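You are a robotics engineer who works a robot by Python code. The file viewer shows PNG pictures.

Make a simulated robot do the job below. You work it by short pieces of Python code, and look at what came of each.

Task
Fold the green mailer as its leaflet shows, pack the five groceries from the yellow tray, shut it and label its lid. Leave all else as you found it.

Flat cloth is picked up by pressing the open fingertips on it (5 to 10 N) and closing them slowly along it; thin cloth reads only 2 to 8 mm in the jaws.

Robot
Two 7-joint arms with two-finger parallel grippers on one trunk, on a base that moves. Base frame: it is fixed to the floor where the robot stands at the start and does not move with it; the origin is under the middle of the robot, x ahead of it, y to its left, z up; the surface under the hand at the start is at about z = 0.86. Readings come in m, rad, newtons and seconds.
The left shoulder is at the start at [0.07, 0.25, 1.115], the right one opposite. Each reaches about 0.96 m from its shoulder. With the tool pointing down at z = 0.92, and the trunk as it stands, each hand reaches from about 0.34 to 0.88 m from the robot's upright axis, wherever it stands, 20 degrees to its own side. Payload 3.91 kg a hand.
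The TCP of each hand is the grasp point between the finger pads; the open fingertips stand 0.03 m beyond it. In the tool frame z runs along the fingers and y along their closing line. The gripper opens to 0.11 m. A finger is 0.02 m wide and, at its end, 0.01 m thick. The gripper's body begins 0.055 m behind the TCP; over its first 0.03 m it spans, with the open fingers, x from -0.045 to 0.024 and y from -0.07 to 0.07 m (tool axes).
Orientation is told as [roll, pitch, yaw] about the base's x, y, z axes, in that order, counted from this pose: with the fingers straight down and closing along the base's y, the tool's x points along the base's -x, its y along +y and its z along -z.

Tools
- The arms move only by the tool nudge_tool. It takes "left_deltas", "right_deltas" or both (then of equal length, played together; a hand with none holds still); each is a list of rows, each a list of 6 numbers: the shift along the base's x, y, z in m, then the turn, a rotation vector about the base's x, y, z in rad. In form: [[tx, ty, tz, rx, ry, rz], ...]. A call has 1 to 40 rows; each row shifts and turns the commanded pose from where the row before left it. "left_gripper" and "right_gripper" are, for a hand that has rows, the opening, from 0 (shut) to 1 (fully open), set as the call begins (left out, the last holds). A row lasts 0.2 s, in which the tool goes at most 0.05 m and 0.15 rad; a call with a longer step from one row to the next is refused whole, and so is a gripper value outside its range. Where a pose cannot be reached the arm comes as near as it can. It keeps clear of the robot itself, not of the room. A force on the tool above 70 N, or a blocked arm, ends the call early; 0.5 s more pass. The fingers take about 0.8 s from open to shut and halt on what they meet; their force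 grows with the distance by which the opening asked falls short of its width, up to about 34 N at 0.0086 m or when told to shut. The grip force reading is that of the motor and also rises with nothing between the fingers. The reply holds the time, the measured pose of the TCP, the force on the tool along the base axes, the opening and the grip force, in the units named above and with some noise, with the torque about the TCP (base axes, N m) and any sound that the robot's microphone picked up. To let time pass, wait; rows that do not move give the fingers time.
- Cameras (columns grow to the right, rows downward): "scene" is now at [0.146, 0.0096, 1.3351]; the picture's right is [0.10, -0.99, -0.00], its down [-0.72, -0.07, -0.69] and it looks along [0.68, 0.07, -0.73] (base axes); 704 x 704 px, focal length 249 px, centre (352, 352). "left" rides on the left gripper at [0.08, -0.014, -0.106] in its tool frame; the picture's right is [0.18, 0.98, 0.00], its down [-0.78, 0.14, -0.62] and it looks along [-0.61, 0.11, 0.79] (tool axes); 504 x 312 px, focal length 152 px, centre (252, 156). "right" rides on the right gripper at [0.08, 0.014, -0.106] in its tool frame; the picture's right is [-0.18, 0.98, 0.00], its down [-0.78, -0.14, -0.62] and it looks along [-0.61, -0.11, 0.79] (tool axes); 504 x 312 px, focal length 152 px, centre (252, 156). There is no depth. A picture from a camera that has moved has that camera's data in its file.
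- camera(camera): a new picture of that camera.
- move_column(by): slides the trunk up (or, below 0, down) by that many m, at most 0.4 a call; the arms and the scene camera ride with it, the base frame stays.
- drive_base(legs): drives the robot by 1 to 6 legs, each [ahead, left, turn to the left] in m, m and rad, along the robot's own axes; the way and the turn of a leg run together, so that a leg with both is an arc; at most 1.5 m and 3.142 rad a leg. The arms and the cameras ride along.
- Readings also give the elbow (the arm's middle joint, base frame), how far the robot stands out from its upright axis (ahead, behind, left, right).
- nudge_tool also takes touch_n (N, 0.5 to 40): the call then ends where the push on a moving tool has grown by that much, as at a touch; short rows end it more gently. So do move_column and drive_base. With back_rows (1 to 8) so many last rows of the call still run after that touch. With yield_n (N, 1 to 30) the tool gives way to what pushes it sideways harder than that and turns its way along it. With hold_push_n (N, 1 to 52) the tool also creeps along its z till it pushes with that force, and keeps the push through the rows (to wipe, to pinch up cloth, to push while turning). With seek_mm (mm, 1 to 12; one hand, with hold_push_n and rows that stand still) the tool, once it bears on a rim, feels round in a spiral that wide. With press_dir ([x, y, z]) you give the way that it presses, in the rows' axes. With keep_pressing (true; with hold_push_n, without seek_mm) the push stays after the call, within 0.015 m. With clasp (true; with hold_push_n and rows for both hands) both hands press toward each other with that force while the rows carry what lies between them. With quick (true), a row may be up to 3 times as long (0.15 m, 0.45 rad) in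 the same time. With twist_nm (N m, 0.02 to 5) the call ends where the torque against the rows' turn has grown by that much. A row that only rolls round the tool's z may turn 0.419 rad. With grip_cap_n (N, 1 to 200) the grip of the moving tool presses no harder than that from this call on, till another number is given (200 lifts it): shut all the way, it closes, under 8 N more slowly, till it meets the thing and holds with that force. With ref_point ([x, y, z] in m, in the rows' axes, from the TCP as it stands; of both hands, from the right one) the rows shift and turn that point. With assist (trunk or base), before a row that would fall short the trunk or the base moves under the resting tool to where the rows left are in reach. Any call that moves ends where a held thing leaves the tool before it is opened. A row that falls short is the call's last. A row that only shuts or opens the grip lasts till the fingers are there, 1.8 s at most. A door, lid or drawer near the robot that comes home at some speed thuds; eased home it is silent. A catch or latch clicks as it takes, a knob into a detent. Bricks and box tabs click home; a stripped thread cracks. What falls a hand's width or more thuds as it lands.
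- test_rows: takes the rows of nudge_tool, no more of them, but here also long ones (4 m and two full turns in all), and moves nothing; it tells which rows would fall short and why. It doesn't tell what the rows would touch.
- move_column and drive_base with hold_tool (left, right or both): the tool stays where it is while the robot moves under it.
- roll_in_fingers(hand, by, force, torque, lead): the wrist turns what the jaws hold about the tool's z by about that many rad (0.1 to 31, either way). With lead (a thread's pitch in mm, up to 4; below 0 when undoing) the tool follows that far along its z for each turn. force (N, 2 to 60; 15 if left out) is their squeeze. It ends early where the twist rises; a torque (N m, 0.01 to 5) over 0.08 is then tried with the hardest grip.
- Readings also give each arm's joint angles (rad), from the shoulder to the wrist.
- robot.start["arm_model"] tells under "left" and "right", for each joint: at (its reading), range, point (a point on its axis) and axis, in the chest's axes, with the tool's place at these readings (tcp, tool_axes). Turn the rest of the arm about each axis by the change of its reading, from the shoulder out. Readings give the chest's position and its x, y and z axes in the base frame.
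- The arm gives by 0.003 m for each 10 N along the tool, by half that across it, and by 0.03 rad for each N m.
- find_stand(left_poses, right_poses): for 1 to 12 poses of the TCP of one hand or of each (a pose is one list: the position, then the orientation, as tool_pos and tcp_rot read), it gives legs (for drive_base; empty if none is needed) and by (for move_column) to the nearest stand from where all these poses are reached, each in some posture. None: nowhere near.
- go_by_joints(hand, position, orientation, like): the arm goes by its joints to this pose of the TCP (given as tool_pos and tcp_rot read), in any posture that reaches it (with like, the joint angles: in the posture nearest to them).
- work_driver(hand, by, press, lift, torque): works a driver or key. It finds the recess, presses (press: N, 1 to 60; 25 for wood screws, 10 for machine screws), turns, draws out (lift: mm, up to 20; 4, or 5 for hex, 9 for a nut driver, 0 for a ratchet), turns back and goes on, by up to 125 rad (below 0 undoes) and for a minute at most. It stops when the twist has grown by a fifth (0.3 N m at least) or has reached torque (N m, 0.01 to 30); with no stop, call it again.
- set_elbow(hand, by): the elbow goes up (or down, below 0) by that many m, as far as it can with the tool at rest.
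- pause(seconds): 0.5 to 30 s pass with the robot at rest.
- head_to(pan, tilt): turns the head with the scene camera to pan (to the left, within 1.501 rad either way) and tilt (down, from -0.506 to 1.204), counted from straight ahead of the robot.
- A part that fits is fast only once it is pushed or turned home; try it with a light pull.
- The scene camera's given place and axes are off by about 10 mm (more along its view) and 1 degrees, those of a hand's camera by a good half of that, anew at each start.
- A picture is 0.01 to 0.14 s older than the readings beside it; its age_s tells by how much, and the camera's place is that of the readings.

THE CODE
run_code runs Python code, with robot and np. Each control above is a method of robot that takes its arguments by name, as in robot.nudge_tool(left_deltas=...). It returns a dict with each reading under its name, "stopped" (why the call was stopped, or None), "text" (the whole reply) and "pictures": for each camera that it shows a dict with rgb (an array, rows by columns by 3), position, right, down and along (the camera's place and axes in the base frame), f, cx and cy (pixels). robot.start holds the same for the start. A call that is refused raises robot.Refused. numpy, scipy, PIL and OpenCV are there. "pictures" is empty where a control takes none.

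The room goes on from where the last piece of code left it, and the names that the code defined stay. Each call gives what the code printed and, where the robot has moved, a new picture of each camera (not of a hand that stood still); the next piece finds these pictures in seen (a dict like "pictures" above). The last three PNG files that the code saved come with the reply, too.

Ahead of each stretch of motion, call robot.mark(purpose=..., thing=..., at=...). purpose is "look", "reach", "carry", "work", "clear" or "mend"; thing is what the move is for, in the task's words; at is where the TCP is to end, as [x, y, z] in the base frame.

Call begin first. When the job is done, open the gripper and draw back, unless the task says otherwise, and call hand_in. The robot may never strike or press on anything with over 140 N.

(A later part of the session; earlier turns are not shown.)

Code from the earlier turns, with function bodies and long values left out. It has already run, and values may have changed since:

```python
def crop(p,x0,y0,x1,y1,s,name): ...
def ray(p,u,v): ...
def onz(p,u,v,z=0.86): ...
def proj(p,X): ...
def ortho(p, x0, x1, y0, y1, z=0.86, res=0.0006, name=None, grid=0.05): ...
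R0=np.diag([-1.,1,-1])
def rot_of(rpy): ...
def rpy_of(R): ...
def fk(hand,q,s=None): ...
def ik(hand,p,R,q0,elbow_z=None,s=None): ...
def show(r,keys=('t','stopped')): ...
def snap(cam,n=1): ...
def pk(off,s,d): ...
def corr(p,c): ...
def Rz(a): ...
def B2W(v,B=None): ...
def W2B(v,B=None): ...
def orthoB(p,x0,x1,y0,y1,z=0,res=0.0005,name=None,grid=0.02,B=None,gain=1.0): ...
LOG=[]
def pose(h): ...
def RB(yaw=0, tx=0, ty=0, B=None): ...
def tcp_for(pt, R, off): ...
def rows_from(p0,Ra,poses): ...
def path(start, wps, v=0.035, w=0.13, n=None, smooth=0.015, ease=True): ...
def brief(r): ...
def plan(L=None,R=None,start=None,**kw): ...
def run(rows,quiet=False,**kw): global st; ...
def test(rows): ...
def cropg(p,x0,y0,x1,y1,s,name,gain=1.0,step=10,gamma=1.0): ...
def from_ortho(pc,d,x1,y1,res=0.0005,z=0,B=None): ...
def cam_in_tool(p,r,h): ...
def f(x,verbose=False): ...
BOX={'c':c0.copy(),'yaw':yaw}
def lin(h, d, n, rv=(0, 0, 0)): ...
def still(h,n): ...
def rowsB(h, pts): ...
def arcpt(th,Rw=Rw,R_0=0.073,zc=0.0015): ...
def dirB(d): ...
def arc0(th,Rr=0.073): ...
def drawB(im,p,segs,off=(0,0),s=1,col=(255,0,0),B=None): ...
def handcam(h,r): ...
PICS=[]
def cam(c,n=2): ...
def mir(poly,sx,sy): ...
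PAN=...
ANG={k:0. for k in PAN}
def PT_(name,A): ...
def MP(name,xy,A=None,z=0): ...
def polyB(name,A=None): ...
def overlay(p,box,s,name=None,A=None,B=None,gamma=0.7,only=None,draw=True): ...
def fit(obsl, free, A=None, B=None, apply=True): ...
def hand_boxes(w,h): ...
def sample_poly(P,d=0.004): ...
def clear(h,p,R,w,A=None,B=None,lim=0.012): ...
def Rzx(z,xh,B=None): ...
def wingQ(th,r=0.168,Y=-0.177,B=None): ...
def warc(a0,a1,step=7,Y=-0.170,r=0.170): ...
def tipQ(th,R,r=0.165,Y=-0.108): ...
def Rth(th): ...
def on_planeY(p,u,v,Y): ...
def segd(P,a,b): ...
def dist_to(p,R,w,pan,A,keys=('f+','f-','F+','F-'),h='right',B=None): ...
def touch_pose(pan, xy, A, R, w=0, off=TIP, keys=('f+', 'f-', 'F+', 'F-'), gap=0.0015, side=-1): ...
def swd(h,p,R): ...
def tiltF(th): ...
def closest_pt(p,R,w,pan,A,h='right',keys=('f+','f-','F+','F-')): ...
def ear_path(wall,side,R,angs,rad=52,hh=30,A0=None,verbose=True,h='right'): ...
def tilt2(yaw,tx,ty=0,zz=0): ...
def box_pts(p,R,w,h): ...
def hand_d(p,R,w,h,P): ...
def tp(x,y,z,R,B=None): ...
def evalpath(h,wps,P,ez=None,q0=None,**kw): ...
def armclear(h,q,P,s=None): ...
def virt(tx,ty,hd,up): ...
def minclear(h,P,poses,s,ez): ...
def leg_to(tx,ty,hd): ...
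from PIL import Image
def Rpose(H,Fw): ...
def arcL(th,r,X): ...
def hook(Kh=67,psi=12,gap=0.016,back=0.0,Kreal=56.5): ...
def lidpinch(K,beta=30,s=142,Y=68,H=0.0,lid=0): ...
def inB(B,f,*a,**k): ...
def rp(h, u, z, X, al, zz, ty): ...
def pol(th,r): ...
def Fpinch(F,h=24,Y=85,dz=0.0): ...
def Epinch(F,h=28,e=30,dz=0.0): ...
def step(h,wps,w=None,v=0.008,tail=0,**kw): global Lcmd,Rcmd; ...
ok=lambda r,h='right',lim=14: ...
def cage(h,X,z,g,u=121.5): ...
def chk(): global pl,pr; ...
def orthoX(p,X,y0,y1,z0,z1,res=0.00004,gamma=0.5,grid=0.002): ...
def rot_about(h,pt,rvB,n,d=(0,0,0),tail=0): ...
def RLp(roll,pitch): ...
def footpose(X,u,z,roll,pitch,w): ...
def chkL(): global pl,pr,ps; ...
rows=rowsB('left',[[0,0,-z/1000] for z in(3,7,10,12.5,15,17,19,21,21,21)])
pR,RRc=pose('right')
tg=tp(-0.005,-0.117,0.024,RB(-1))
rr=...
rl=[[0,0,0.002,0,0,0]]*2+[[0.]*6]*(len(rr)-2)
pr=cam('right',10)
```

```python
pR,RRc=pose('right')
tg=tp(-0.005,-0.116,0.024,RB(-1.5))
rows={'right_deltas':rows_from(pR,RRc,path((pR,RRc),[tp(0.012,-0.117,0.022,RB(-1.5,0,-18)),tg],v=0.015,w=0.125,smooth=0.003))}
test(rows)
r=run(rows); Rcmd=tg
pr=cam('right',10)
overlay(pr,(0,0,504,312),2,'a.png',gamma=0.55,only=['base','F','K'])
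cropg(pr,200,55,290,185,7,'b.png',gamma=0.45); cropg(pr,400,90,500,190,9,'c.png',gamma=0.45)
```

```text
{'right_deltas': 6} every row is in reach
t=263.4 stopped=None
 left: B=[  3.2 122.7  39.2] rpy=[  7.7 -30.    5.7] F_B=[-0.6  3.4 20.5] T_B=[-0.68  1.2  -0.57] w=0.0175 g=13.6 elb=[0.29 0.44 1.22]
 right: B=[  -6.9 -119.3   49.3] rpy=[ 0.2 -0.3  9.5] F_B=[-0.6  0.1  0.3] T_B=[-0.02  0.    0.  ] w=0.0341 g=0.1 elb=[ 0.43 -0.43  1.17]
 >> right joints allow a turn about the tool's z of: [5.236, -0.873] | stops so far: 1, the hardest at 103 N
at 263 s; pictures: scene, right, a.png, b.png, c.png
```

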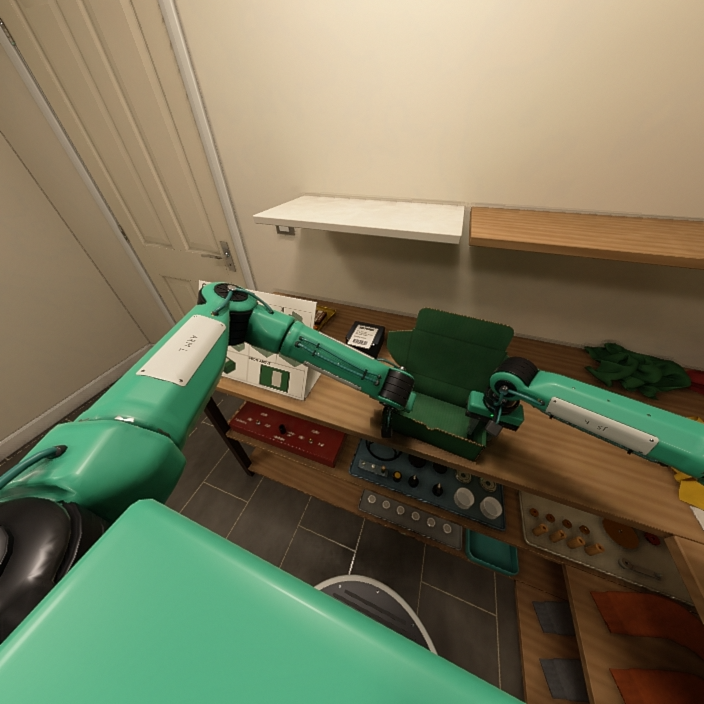

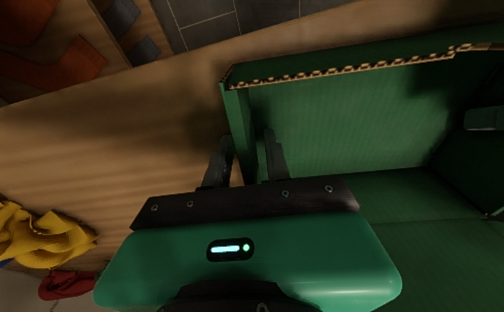

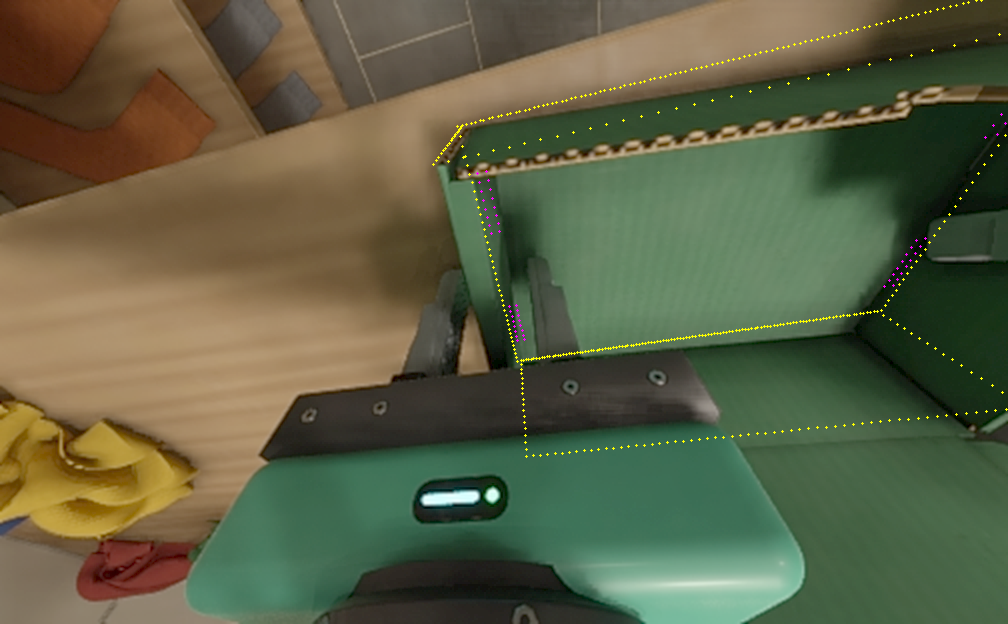

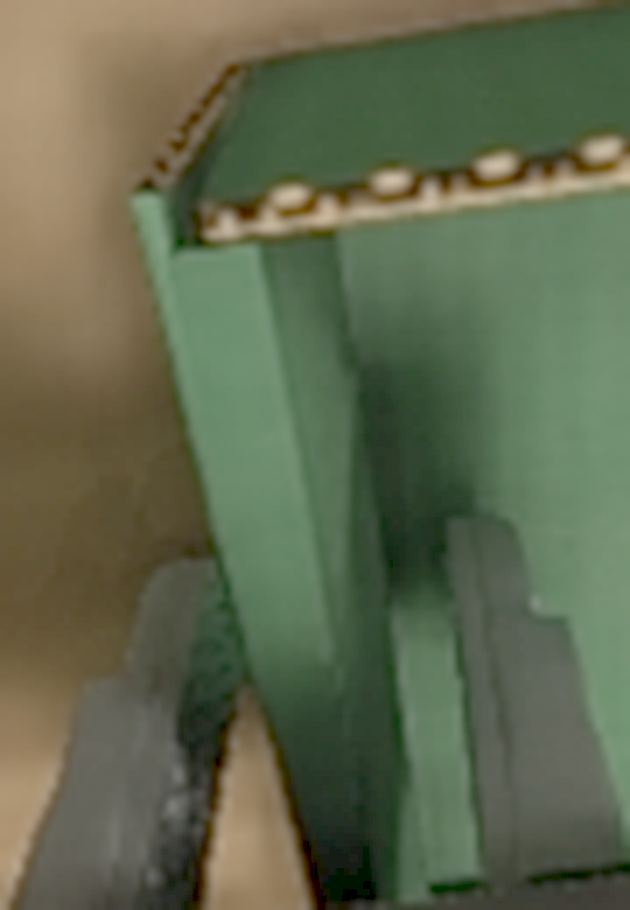

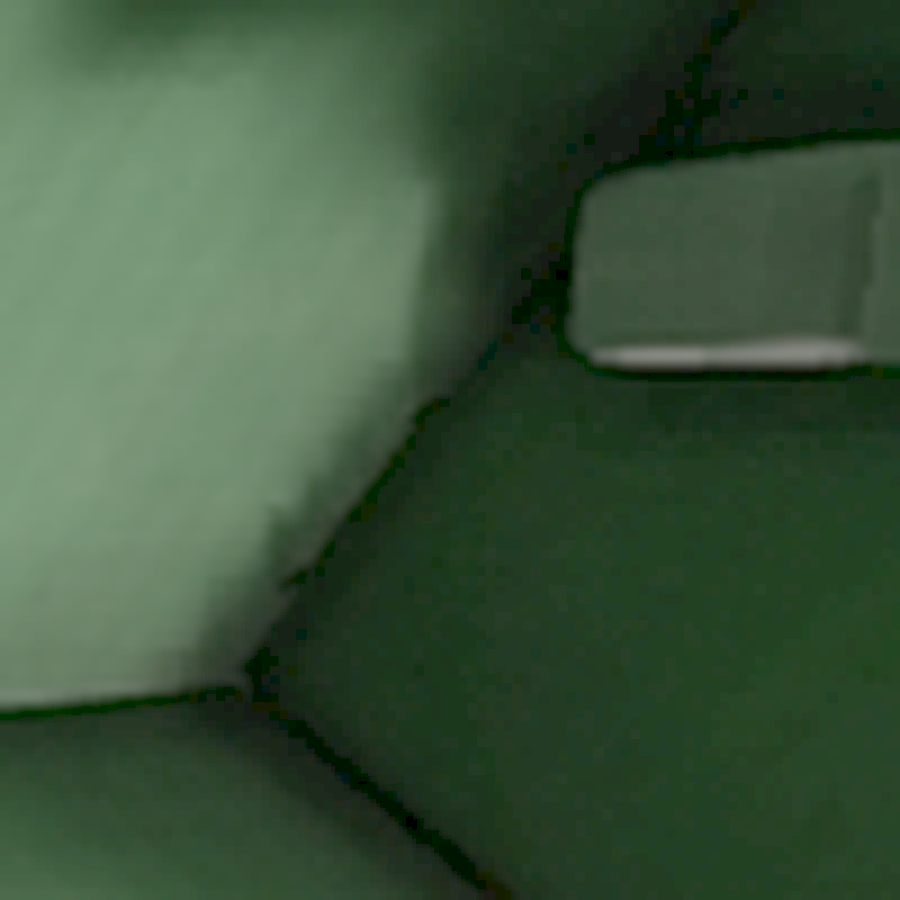

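```python
cropg(PICS[75],280,55,320,115,15,'a.png',gamma=0.55)
cropg(PICS[70],165,0,275,160,6,'b.png',gamma=0.7)
ims=[]
for i,p in enumerate(PICS):
    if p['name']=='left' and 234<p['t']<243: ims.append(cropg(p,50,140,80,180,10,None,gamma=0.5)); print(i,p['t'])
Image.fromarray(np.vstack([np.hstack(ims[:4]),np.hstack((ims[4:]+[ims[-1]]*4)[:4])])).save('c.png')
```

```text
124 234.1
126 235.2
128 236.9
130 238.2
132 239.5
134 241.1
137 242.1
at 263 s; pictures: a.png, b.png, c.png
```

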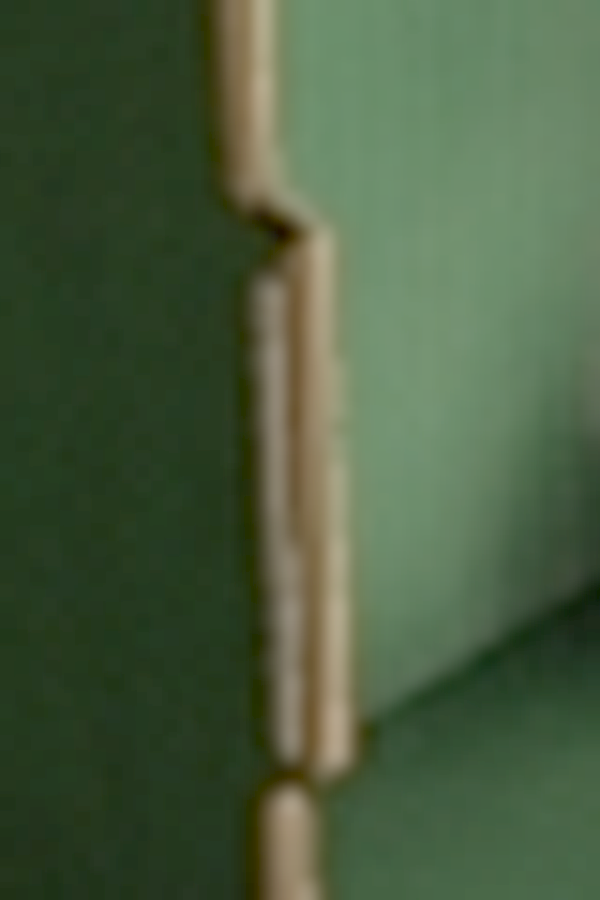

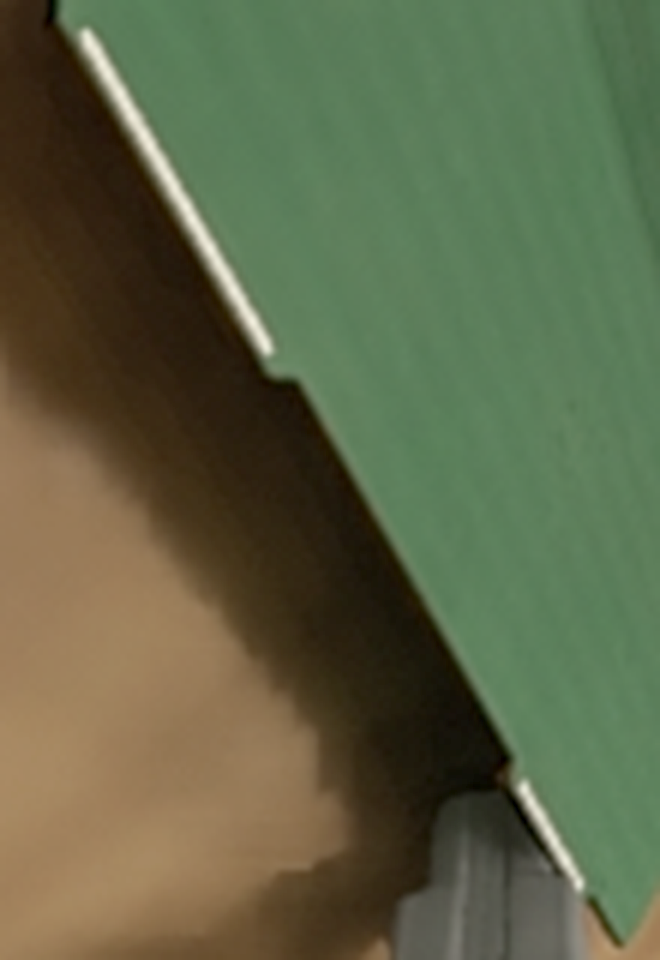

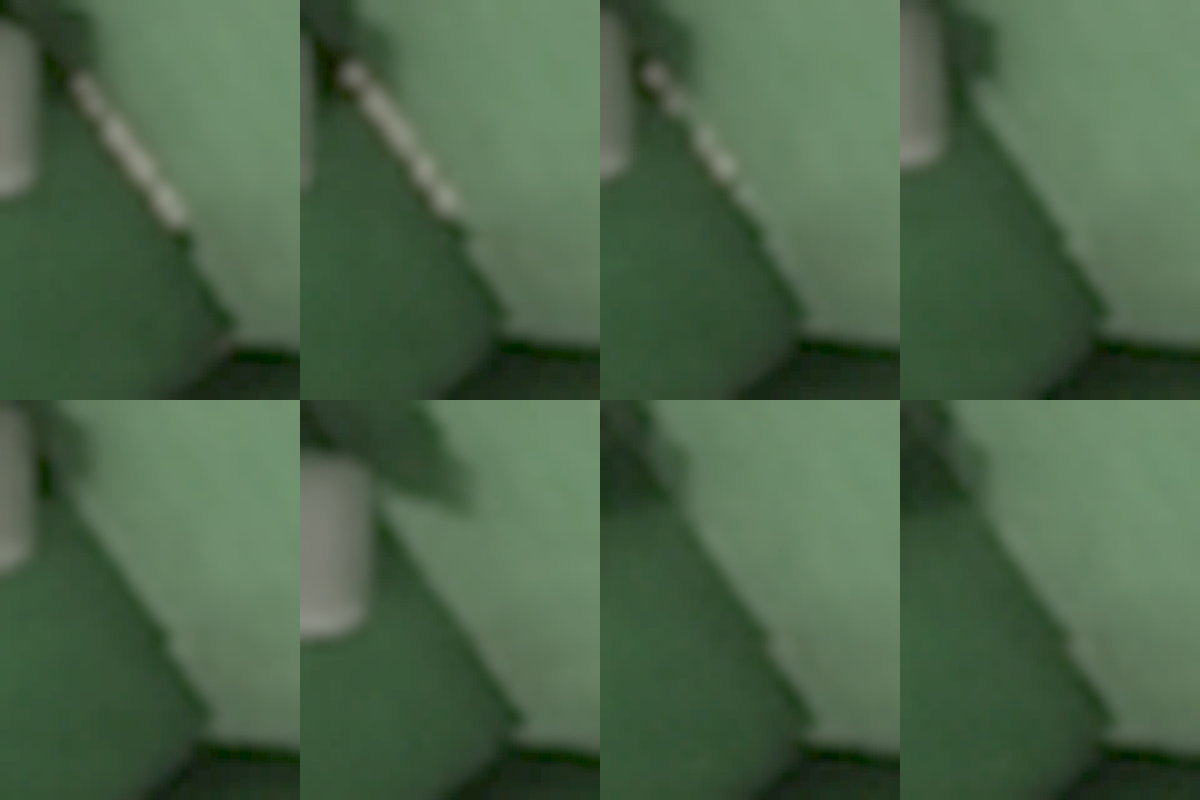

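```python
prA=pr
pL,RLc=pose('left')
robot.mark(purpose='clear',thing='left wall of the green mailer',at=[float(a) for a in tp(-0.007,0.119,0.020,RB(-1.5))[0]])
r=run(rowsB('left',[[0,0,0.005],[0,0,0.010],[0,0,0.012]]),left_gripper=0.034/0.11)
pL,RLc=pose('left')
tg=tp(0.003,0.121,0.020,RB(-1.5))
r=run({'left_deltas':rows_from(pL,RLc,path((pL,RLc),[tp(0.014,0.122,0.019,RB(-1.5,0,-18)),tg],v=0.015,w=0.125,smooth=0.003))}); Lcmd=tg
pr=cam('right',10);pl=cam('left',10)
Image.fromarray(np.hstack([cropg(prA,420,115,470,175,10,None,gamma=0.42),cropg(pr,420,115,470,175,10,None,gamma=0.42)])).save('a.png')
Image.fromarray(np.hstack([cropg(pr,205,55,285,185,6,None,gamma=0.45),cropg(pl,205,45,285,175,6,None,gamma=0.45)])).save('b.png')
cropg(pl,0,90,100,190,9,'c.png',gamma=0.45)
```

```text
t=265.0 stopped=None
 left: B=[  3.9 121.8  43.3] rpy=[  9.5 -30.9   5.8] F_B=[-0.3 -0.6 -0.1] T_B=[-0.02  0.   -0.01] w=0.0344 g=0.1 elb=[0.3  0.44 1.22]
 right: B=[  -7.7 -119.8   47.6] rpy=[ 0.2 -0.3  9.5] F_B=[-0.5 -0.4  0.2] T_B=[-0.01 -0.02  0.  ] w=0.0341 g=0.2 elb=[ 0.43 -0.42  1.17]
 >> left joints allow a turn about the tool's z of: [4.887, -2.793] | stops so far: 1, the hardest at 103 N
t=266.7 stopped=None
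 left: B=[  3.8 122.7  50.2] rpy=[0.  0.4 9.1] F_B=[-0.6  0.3 -0.6] T_B=[-0.   -0.02  0.  ] w=0.0344 g=0.0 elb=[0.3  0.44 1.22]
 right: B=[  -7.8 -119.7   47.4] rpy=[ 0.2 -0.3  9.5] F_B=[-0.2  0.7 -0.3] T_B=[ 0.01 -0.01 -0.01] w=0.0341 g=0.1 elb=[ 0.43 -0.43  1.17]
 >> left joints allow a turn about the tool's z of: [4.014, -1.92] | stops so far: 1, the hardest at 103 N
at 267 s; pictures: scene, left, a.png, b.png, c.png
```

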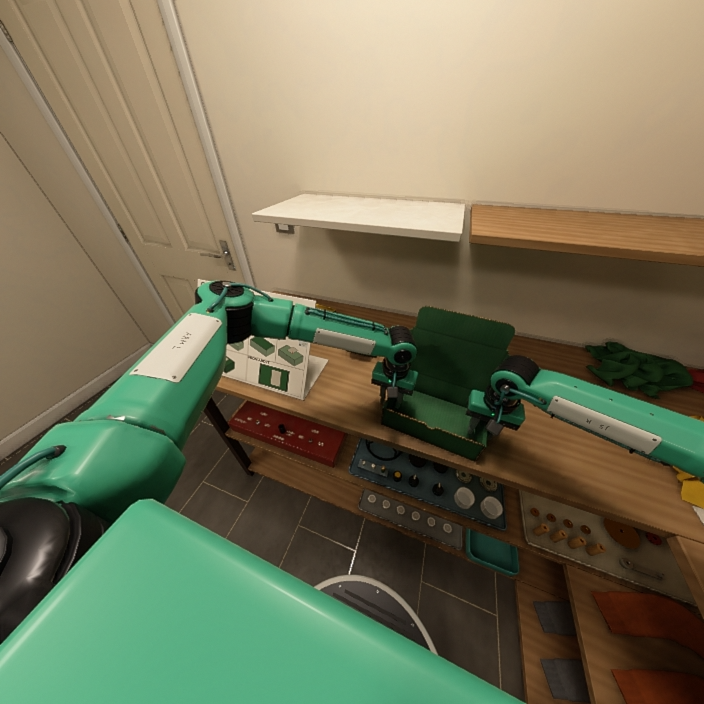

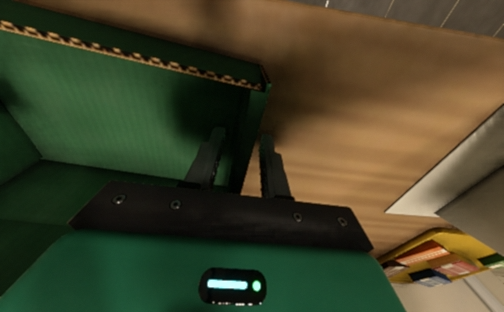

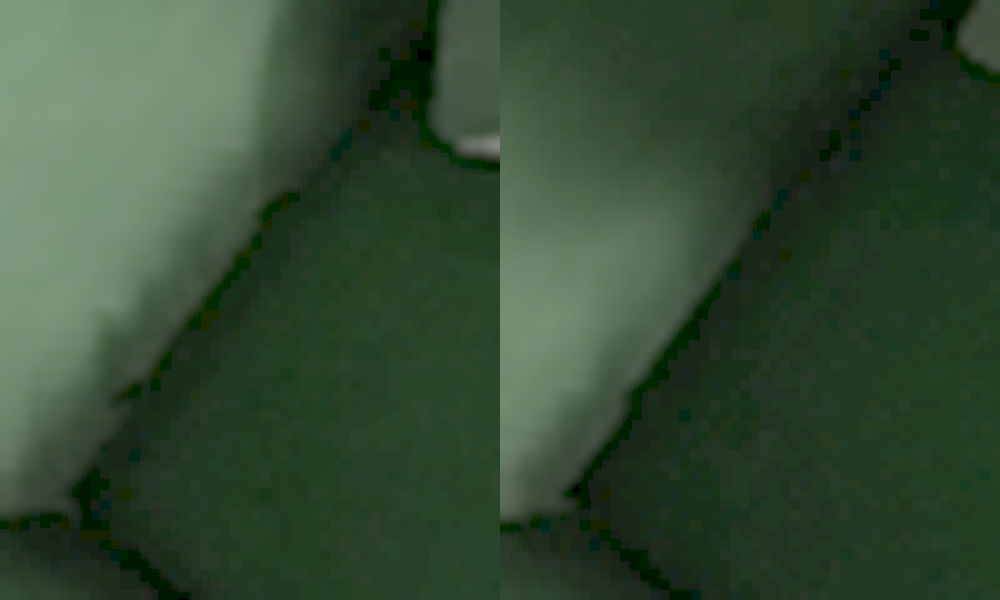

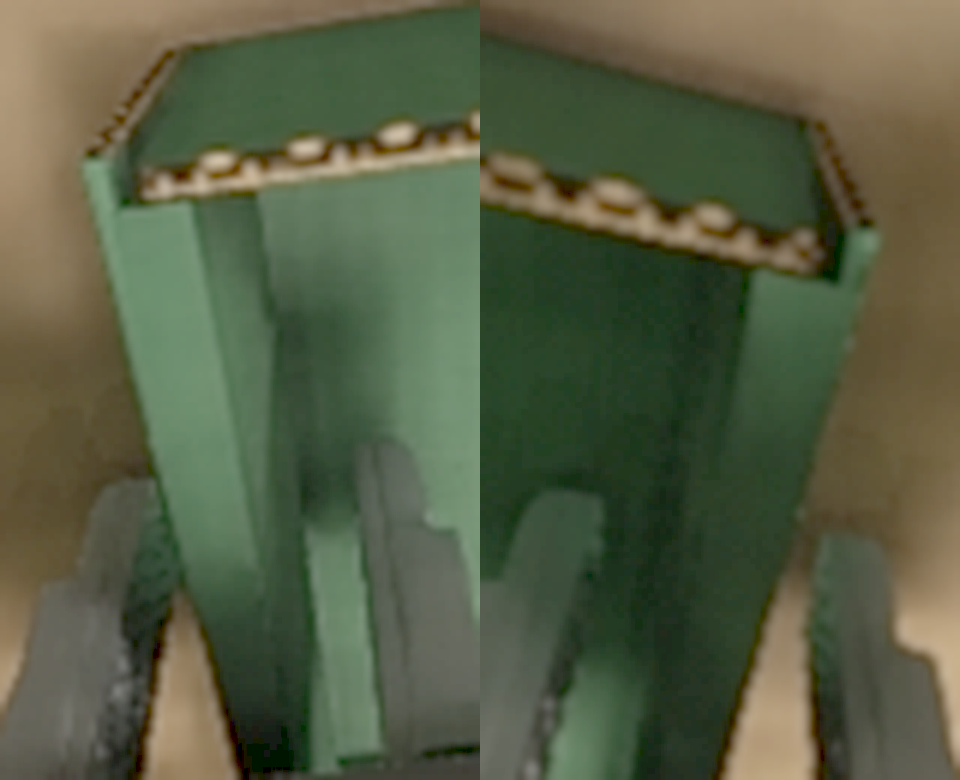

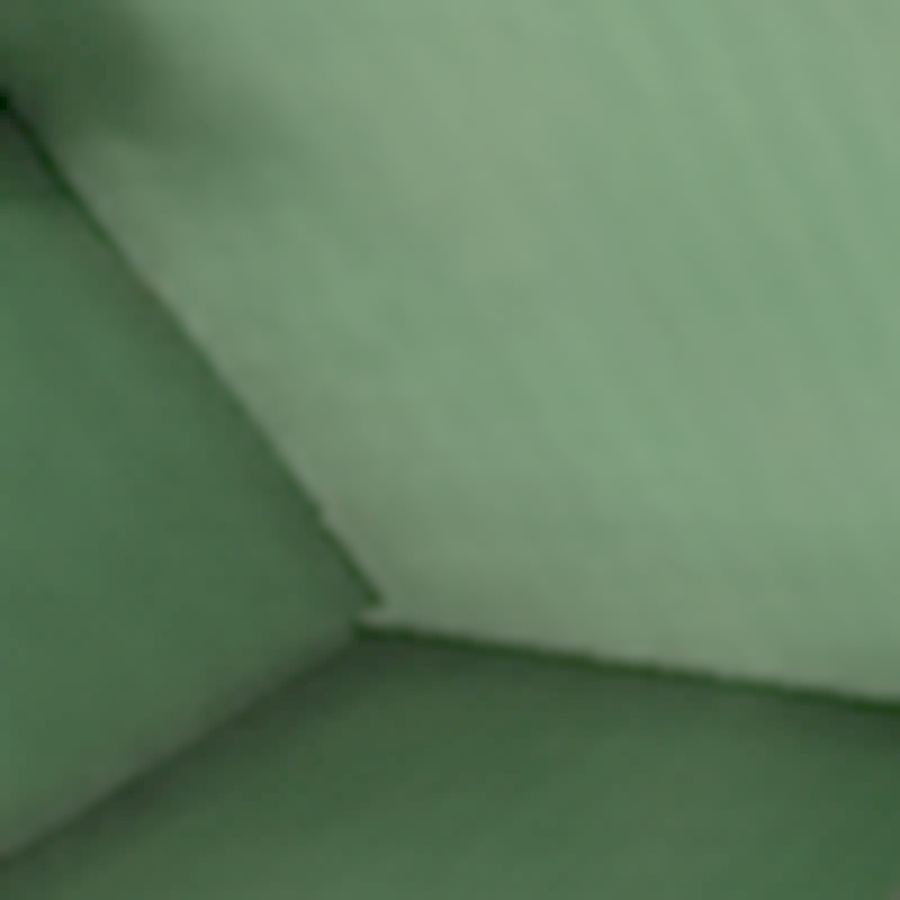

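```python
import inspect, time
from PIL import Image
ps_=cam('scene',4)
Image.fromarray(ps_['rgb'].astype(np.uint8)).resize((1408,1408),Image.LANCZOS).save('s.png')
pl_=cam('left',3); pr_=cam('right',3)
Image.fromarray(np.vstack([pl_['rgb'],pr_['rgb']]).astype(np.uint8)).resize((1008,1248),Image.LANCZOS).save('h.png')
print({k:v for k,v in ps_.items() if k!='rgb'})
```

```text
{'position': array([0.0867, 0.016 , 1.4778]), 'right': array([ 0.5332, -0.846 , -0.0089]), 'down': array([-0.5687, -0.3506, -0.7441]), 'along': array([ 0.6263,  0.4018, -0.6681]), 'f': 248.6, 'cx': 352.0, 'cy': 352.0, 'age_s': 0.034, 'name': 'scene', 't': 266.7}
at 267 s; pictures: s.png, h.png
```

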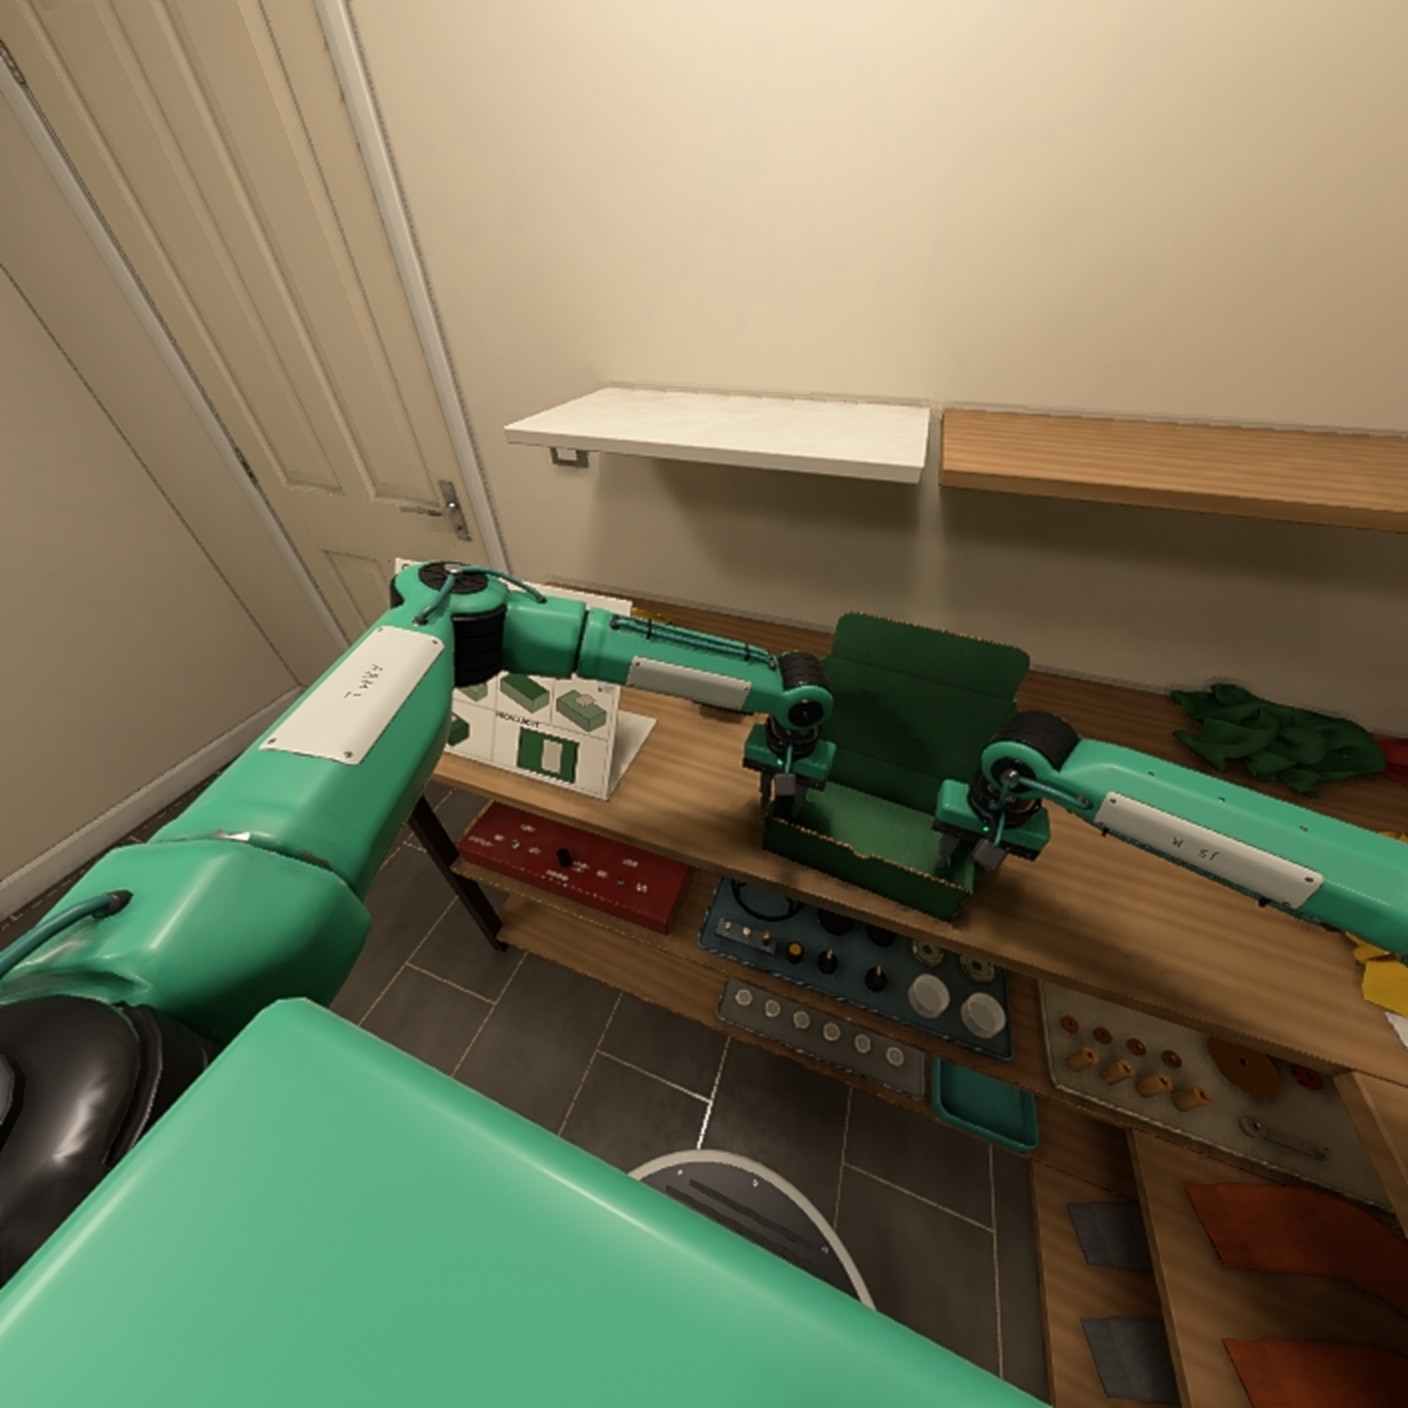

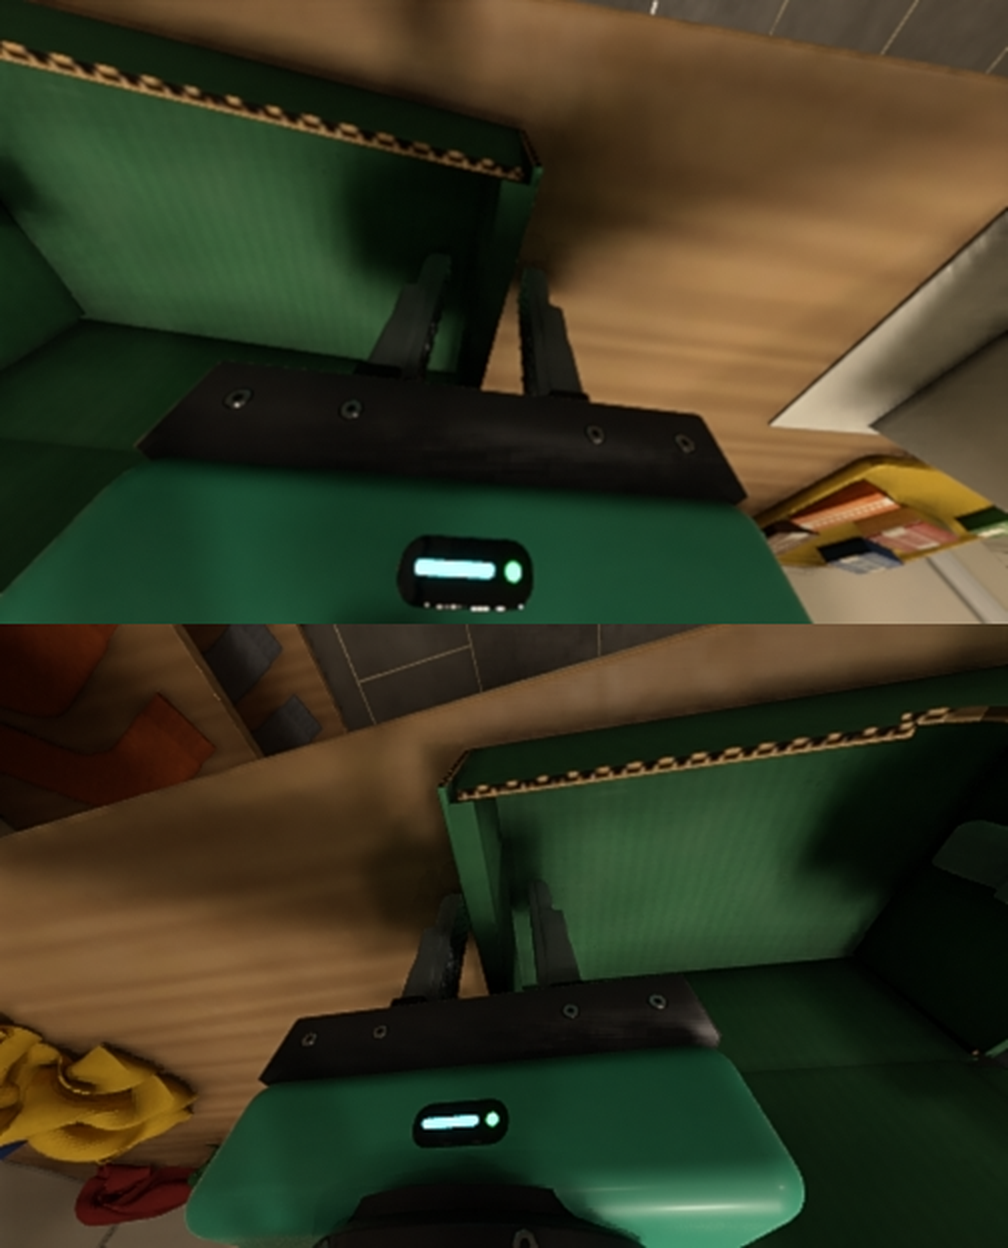

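```python
from scipy.spatial.transform import Rotation as Rot
print(len(LOG))
for i,r in enumerate(LOG):
    if 'heard' in r['text'].lower() or 'heard' in r: print(i,r['t'],[l for l in r['text'].split('\n') if 'heard' in l.lower()])
def desc(r,h):
    p=W2B(np.array(r[h+'_tool_pos']))*1000
    R_=Rot.from_euler('xyz',r[h+'_tcp_rot']).as_matrix()@R0
    z=Rz(-BOX['yaw'])@R_[:,2]
    F=Rz(-BOX['yaw'])@np.array(r[h+'_ft_force'])
    tip=p+30*z
    return f"tip{tip.round(1)} z{z.round(2)} F{F.round(0)} w{r[h+'_gripper_width']*1000:.1f} g{r[h+'_finger_force']:.0f}"
for i in range(len(LOG)-32,len(LOG)):
    r=LOG[i]
    print(i,r['t'],'L',desc(r,'left'),'| R',desc(r,'right'),r['stopped'] and r['stopped'][:30], r.get('heard'))
```

```text
107
102 259.5 ['heard: click, click']
75 217.8 L tip[-51.7 123.8  34.2] z[ 0.03 -0.   -1.  ] F[-3.  2.  5.] w2.2 g34 | R tip[ -9.8 -97.5  42. ] z[ 0.01 -0.   -1.  ] F[1. 1. 2.] w56.2 g0 None None
76 218.7 L tip[-51.4 123.8  34.2] z[ 0.03 -0.   -1.  ] F[-1.  0.  4.] w2.2 g34 | R tip[  -9.6 -103.3   26. ] z[ 0.  0. -1.] F[-0.  2.  2.] w44.2 g1 None None
77 219.6 L tip[-50.7 122.1  33.9] z[ 0.03 -0.   -1.  ] F[-0. -1.  4.] w2.2 g34 | R tip[ -10.8 -114.6   13.1] z[ 0.    0.01 -1.  ] F[-1.  2.  2.] w34.7 g1 None None
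78 220.9 L tip[-50.5 121.8  33.9] z[ 0.03 -0.   -1.  ] F[0. 0. 4.] w2.2 g34 | R tip[ -11.1 -117.8   12.5] z[ 0. -0. -1.] F[-2. -3.  6.] w8.7 g34 None None
79 221.6 L tip[-50.2 121.9  33.9] z[ 0.03 -0.   -1.  ] F[-0.  0.  4.] w2.2 g34 | R tip[ -11.1 -117.9   12.5] z[ 0. -0. -1.] F[ 0.  2. -2.] w12.0 g2 None None
80 223.2 L tip[-50.5 120.5  33.9] z[ 0.02  0.   -1.  ] F[ 1. -3.  4.] w2.2 g34 | R tip[  18.7 -120.8   20.2] z[ 0.48  0.   -0.88] F[-1.  3.  1.] w12.2 g2 None None
81 225.5 L tip[-50.2 120.1  33.9] z[ 0.02  0.   -1.  ] F[ 1. -2. -0.] w2.2 g34 | R tip[  18.1 -119.4   13.8] z[ 0.47  0.   -0.88] F[1. 1. 2.] w11.8 g0 stopped in row 7 (right hand): None
82 227.7 L tip[-50.6 120.2  34. ] z[ 0.02  0.   -1.  ] F[ 0. -2.  1.] w2.2 g34 | R tip[  17.3 -119.3   10.8] z[ 0.46  0.   -0.89] F[ 1.  2. 22.] w11.7 g1 None None
83 229.0 L tip[-50.6 120.2  34. ] z[ 0.03 -0.   -1.  ] F[ 1. -4.  0.] w2.2 g33 | R tip[  18.1 -120.     7.4] z[ 0.45 -0.   -0.89] F[ 2.  4. 28.] w11.7 g1 None None
84 230.3 L tip[-50.6 120.3  34. ] z[ 0.03  0.   -1.  ] F[ 1. -5.  0.] w2.2 g34 | R tip[  21.9 -118.9   12.4] z[ 0.5   0.01 -0.86] F[-2.  4. 37.] w11.7 g0 None None
85 231.6 L tip[-50.3 120.3  34. ] z[ 0.03 -0.   -1.  ] F[ 1. -5.  0.] w2.2 g34 | R tip[  22.9 -121.6   13.6] z[ 0.51 -0.02 -0.86] F[-0.  8. 25.] w13.2 g5 None None
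86 233.0 L tip[-48.8 120.6  34.7] z[ 0.03 -0.   -1.  ] F[ 4. -5.  0.] w2.2 g34 | R tip[  21.  -119.4   12.4] z[ 0.51 -0.01 -0.86] F[-1. 10. 25.] w9.4 g34 None None
87 234.1 L tip[-49.1 120.1  34.5] z[ 0. -0. -1.] F[-0.  2.  2.] w2.2 g34 | R tip[  20.9 -120.5   13.5] z[ 0.51 -0.02 -0.86] F[ 1.  3. 32.] w11.6 g1 None None
88 235.2 L tip[-47.9 120.   34. ] z[-0.  0. -1.] F[ 1. -1.  2.] w2.2 g35 | R tip[  22.9 -124.7   15.8] z[ 0.53 -0.1  -0.84] F[-2.  4.  5.] w16.6 g4 None None
89 236.9 L tip[-48.  119.8  34. ] z[-0.  0. -1.] F[ 4. -2.  3.] w2.2 g34 | R tip[  22.5 -124.6   13.2] z[ 0.52 -0.1  -0.85] F[-1.  1. 31.] w16.4 g3 None None
90 238.2 L tip[-48.2 119.7  34. ] z[-0.  0. -1.] F[ 5. -1.  2.] w2.2 g34 | R tip[  22.4 -126.3   12.2] z[ 0.51 -0.1  -0.85] F[-0. -1. 43.] w16.8 g3 None None
91 239.5 L tip[-48.4 119.6  34. ] z[-0.  0. -1.] F[ 3. -2.  2.] w2.2 g34 | R tip[  22.1 -125.5   12.5] z[ 0.5  -0.08 -0.86] F[-3. -0. 29.] w13.8 g28 None None
92 241.1 L tip[-48.3 119.7  34. ] z[-0.  0. -1.] F[-0.  1.  4.] w2.2 g34 | R tip[  24.  -123.8   16.9] z[ 0.54 -0.02 -0.84] F[ 1. -1.  2.] w27.8 g0 None None
93 242.1 L tip[-48.5 119.7  34. ] z[-0.  0. -1.] F[ 2. -1.  4.] w2.2 g33 | R tip[  24.4 -123.4   16.8] z[ 0.54 -0.01 -0.84] F[-1. -3. 11.] w9.0 g34 None None
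94 245.9 L tip[-52.  282.   50.7] z[ 0.21 -0.42 -0.88] F[ 1. -1.  1.] w20.4 g0 | R tip[  24.4 -121.8   17.3] z[ 0.54 -0.   -0.84] F[-2. -4. 11.] w9.0 g34 None None
95 247.5 L tip[-44.6 235.4  93.5] z[ 0.18 -0.49 -0.86] F[0. 0. 0.] w20.4 g0 | R tip[  25.4 -121.3   16.9] z[ 0.54 -0.   -0.84] F[ 1. -3. 11.] w9.0 g34 None None
96 249.9 L tip[-12.2 156.5 111.8] z[ 0.02 -0.57 -0.82] F[-1. -0. -1.] w55.9 g0 | R tip[  25.6 -121.2   16.8] z[ 0.54 -0.   -0.84] F[ 3. -1. 12.] w9.0 g34 None None
97 252.3 L tip[-6.6 97.6 41.2] z[-0.01 -0.01 -1.  ] F[ 0. -1.  2.] w56.2 g0 | R tip[  25.2 -121.8   16.5] z[ 0.54  0.   -0.84] F[-1. -1. 11.] w9.0 g35 None None
98 253.4 L tip[ -6.1 104.   28.1] z[-0.02  0.   -1.  ] F[-0. -1.  2.] w44.3 g1 | R tip[  25.2 -120.4   16.6] z[ 0.54 -0.   -0.84] F[-0. -0. 11.] w9.0 g34 None None
99 254.2 L tip[ -4.1 110.5  17.3] z[-0.01 -0.   -1.  ] F[-1. -3.  3.] w34.5 g1 | R tip[  25.2 -120.5   16.6] z[ 0.54 -0.   -0.84] F[ 1. -1. 10.] w9.0 g34 None None
100 256.1 L tip[ 18.5 119.2  24.4] z[ 0.51  0.1  -0.86] F[ -8. -15.   3.] w36.5 g7 | R tip[  25.9 -118.7   16.6] z[ 0.53 -0.03 -0.85] F[ 5. 12.  9.] w9.6 g34 None None
101 257.4 L tip[ 18.1 125.6  25.3] z[ 0.51  0.1  -0.85] F[-6. -2.  4.] w16.3 g10 | R tip[  26.3 -120.6   16.6] z[ 0.53 -0.03 -0.85] F[5. 4. 7.] w9.6 g34 None None
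102 259.5 L tip[ 18.7 125.5  14. ] z[ 0.51  0.09 -0.86] F[-2.  4. 27.] w17.5 g13 | R tip[  26.3 -121.    16.6] z[ 0.53 -0.03 -0.85] F[8. 5. 8.] w9.6 g34 None click, click
103 261.1 L tip[ 18.6 125.4  13.7] z[ 0.51  0.09 -0.86] F[-1.  2. 18.] w17.5 g13 | R tip[  26.8 -120.    17.1] z[ 0.53 -0.03 -0.85] F[-1.  1.  1.] w34.1 g0 None None
104 263.4 L tip[ 18.3 125.4  13.5] z[ 0.5   0.09 -0.86] F[-1.  3. 20.] w17.5 g14 | R tip[  -6.7 -119.2   19.3] z[ 0.01  0.   -1.  ] F[-1.  0.  0.] w34.1 g0 None None
105 265.0 L tip[ 19.5 125.5  18. ] z[ 0.52  0.12 -0.85] F[-0. -1. -0.] w34.4 g0 | R tip[  -7.5 -119.7   17.6] z[ 0.01  0.   -1.  ] F[-0. -0.  0.] w34.1 g0 None None
106 266.7 L tip[  3.6 122.7  20.2] z[-0.01  0.   -1.  ] F[-1.  0. -1.] w34.4 g0 | R tip[  -7.6 -119.6   17.4] z[ 0.01  0.   -1.  ] F[-0.  1. -0.] w34.1 g0 None None
at 267 s; pictures: none, as the robot has not moved
```

```python
r_=robot.camera(camera='right'); print(r_.keys()); print(r_['text'])
for i in (78,82,83,86,90,91,102): print(i,LOG[i]['text'][:420].replace('\n',' | '),'\n')
print(len(PICS),[(i,p['name'],p['t']) for i,p in enumerate(PICS)][-45:])
print(PAN['iR'],PAN['pR'],PAN['sR'],PAN['base'])
```

```text
dict_keys(['stopped', 'text', 'taken', 'pictures'])
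taken
78 t: 220.9 | left_tool_pos: [0.4625, 0.1512, 0.9257] | left_tcp_rot: [-0.001, -0.025, 0.19] | left_ft_force: [0.0, 0.3, 3.6] | left_mean force: [0.43, 0.26, 3.15] | left_torque: [0.04, -0.29, 0.0] | left_gripper_width: 0.0022 | left_finger_force: 34.2 | left_joint angles: [1.456, 0.546, -1.789, 1.817, 1.375, -1.319, 1.304] | left_elbow: [0.277, 0.4626, 1.2092] | right_tool_pos: [0.5464, -0.0767, 0.9044] | right_tcp_rot: [-0.001, -0.003, 0.1 

82 t: 227.7 | left_tool_pos: [0.4627, 0.1496, 0.9258] | left_tcp_rot: [0.0, -0.025, 0.196] | left_ft_force: [0.4, -1.7, 0.8] | left_torque: [0.01, -0.06, 0.05] | left_gripper_width: 0.0022 | left_finger_force: 34.2 | left_joint angles: [1.456, 0.543, -1.787, 1.812, 1.375, -1.319, 1.307] | left_elbow: [0.2766, 0.4611, 1.2102] | right_tool_pos: [0.5612, -0.0756, 0.8993] | right_tcp_rot: [0.003, -0.475, 0.19] | right_ft_force: [0.2, 1.8, 22.3] |  

83 t: 229.0 | left_tool_pos: [0.4627, 0.1497, 0.9258] | left_tcp_rot: [-0.002, -0.025, 0.196] | left_ft_force: [1.7, -3.8, 0.0] | left_torque: [0.04, -0.04, 0.19] | left_gripper_width: 0.0022 | left_finger_force: 33.3 | left_joint angles: [1.454, 0.541, -1.787, 1.81, 1.375, -1.319, 1.309] | left_elbow: [0.2766, 0.4611, 1.2102] | right_tool_pos: [0.5623, -0.076, 0.896] | right_tcp_rot: [-0.002, -0.468, 0.19] | right_ft_force: [0.7, 4.7, 27.7] 

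86 t: 233.0 | left_tool_pos: [0.4643, 0.1503, 0.9265] | left_tcp_rot: [-0.001, -0.029, 0.199] | left_ft_force: [4.5, -4.5, 0.5] | left_mean force: [3.8, -4.72, 0.01] | left_torque: [0.04, 0.01, 0.13] | left_gripper_width: 0.0022 | left_finger_force: 34.0 | left_joint angles: [1.456, 0.541, -1.787, 1.81, 1.374, -1.319, 1.311] | left_elbow: [0.2771, 0.4598, 1.211] | right_tool_pos: [0.5633, -0.0748, 0.9001] | right_tcp_rot: [-0.028, -0.532, 0. 

90 t: 238.2 | left_tool_pos: [0.4659, 0.1497, 0.9259] | left_tcp_rot: [0.001, 0.002, 0.194] | left_ft_force: [5.0, -0.1, 2.5] | left_mean force: [4.62, -0.72, 2.36] | left_torque: [0.08, -0.27, 0.07] | left_gripper_width: 0.0022 | left_finger_force: 33.9 | left_joint angles: [1.45, 0.529, -1.778, 1.775, 1.412, -1.332, 1.276] | left_elbow: [0.2793, 0.4558, 1.2064] | right_tool_pos: [0.5654, -0.0788, 0.8997] | right_tcp_rot: [-0.143, -0.53, 0. 

91 t: 239.5 | left_tool_pos: [0.4658, 0.1496, 0.9259] | left_tcp_rot: [0.001, 0.002, 0.193] | left_ft_force: [3.6, -0.9, 1.7] | left_mean force: [3.07, -0.74, 2.41] | left_torque: [0.11, -0.44, 0.05] | left_gripper_width: 0.0022 | left_finger_force: 34.3 | left_joint angles: [1.45, 0.529, -1.778, 1.777, 1.412, -1.332, 1.278] | left_elbow: [0.2793, 0.4555, 1.2055] | right_tool_pos: [0.5652, -0.0786, 0.9001] | right_tcp_rot: [-0.113, -0.525, 0 

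102 t: 259.5 | left_tool_pos: [0.516, 0.1624, 0.9015] | left_tcp_rot: [0.134, -0.528, 0.096] | left_ft_force: [-2.7, 3.6, 26.8] | left_mean force: [-2.88, 3.26, 25.77] | left_torque: [-0.86, 0.38, -0.58] | left_gripper_width: 0.0175 | left_finger_force: 12.6 | left_joint angles: [1.513, 0.468, -1.998, 1.855, 0.799, -1.232, 1.595] | left_elbow: [0.2943, 0.4397, 1.2191] | right_tool_pos: [0.5679, -0.075, 0.9038] | right_tcp_rot: [-0.02, -0.562, 

158 [(113, 'left', 229.0), (114, 'right', 229.0), (115, 'left', 230.3), (116, 'right', 230.3), (117, 'left', 231.6), (118, 'right', 231.6), (119, 'left', 233.0), (120, 'right', 233.0), (121, 'right', 233.0), (122, 'scene', 233.0), (123, 'left', 233.0), (124, 'left', 234.1), (125, 'right', 234.1), (126, 'left', 235.2), (127, 'right', 235.2), (128, 'left', 236.9), (129, 'right', 236.9), (130, 'left', 238.2), (131, 'right', 238.2), (132, 'left', 239.5), (133, 'right', 239.5), (134, 'left', 241.1), (135, 'right', 241.1), (136, 'scene', 242.1), (137, 'left', 242.1), (138, 'right', 242.1), (139, 'scene', 245.9), (140, 'left', 245.9), (141, 'scene', 249.9), (142, 'left', 249.9), (143, 'scene', 254.2), (144, 'left', 254.2), (145, 'left', 256.1), (146, 'scene', 256.1), (147, 'left', 257.4), (148, 'scene', 257.4), (149, 'left', 259.5), (150, 'scene', 259.5), (151, 'right', 261.1), (152, 'right', 263.4), (153, 'right', 266.7), (154, 'left', 266.7), (155, 'scene', 266.7), (156, 'left', 266.7), (157, 'right', 266.7)]
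('pR', (0, -205), (-1, 0), [(-75, -205), (-72.5, -277.5), (72.5, -277.5), (75, -205)]) ('sR', (0, -197.5), (-1, 0), [(-75, -197.5), (-75, -205), (75, -205), (75, -197.5)]) ('base', (0, -123), (-1, 0), [(-79.5, -123), (-79.5, -197.5), (79.5, -197.5), (79.5, -123)]) (None, None, None, [(-79, -123), (-79, 123), (79, 123), (79, -123)])
at 267 s; pictures: none, as the robot has not moved
```

```python
def big(p,box,s,gamma=0.5):
    a=p['rgb'][box[1]:box[3],box[0]:box[2]].astype(float)/255
    a=np.clip(a*1.6,0,1)**gamma
    return np.array(Image.fromarray((a*255).astype(np.uint8)).resize((int((box[2]-box[0])*s),int((box[3]-box[1])*s)),Image.BICUBIC))
pl_=cam('left',16); pr_=cam('right',16)
A_=big(pl_,(0,0,300,312),3); B_=big(pr_,(204,0,504,312),3)
Image.fromarray(np.hstack([A_,B_])).save('a.png')
ims=[big(PICS[i],(0,40,150,250),3) for i in (113,119,128,130,134)]
Image.fromarray(np.hstack(ims)).save('b.png')
```

```text
at 267 s; pictures: a.png
```

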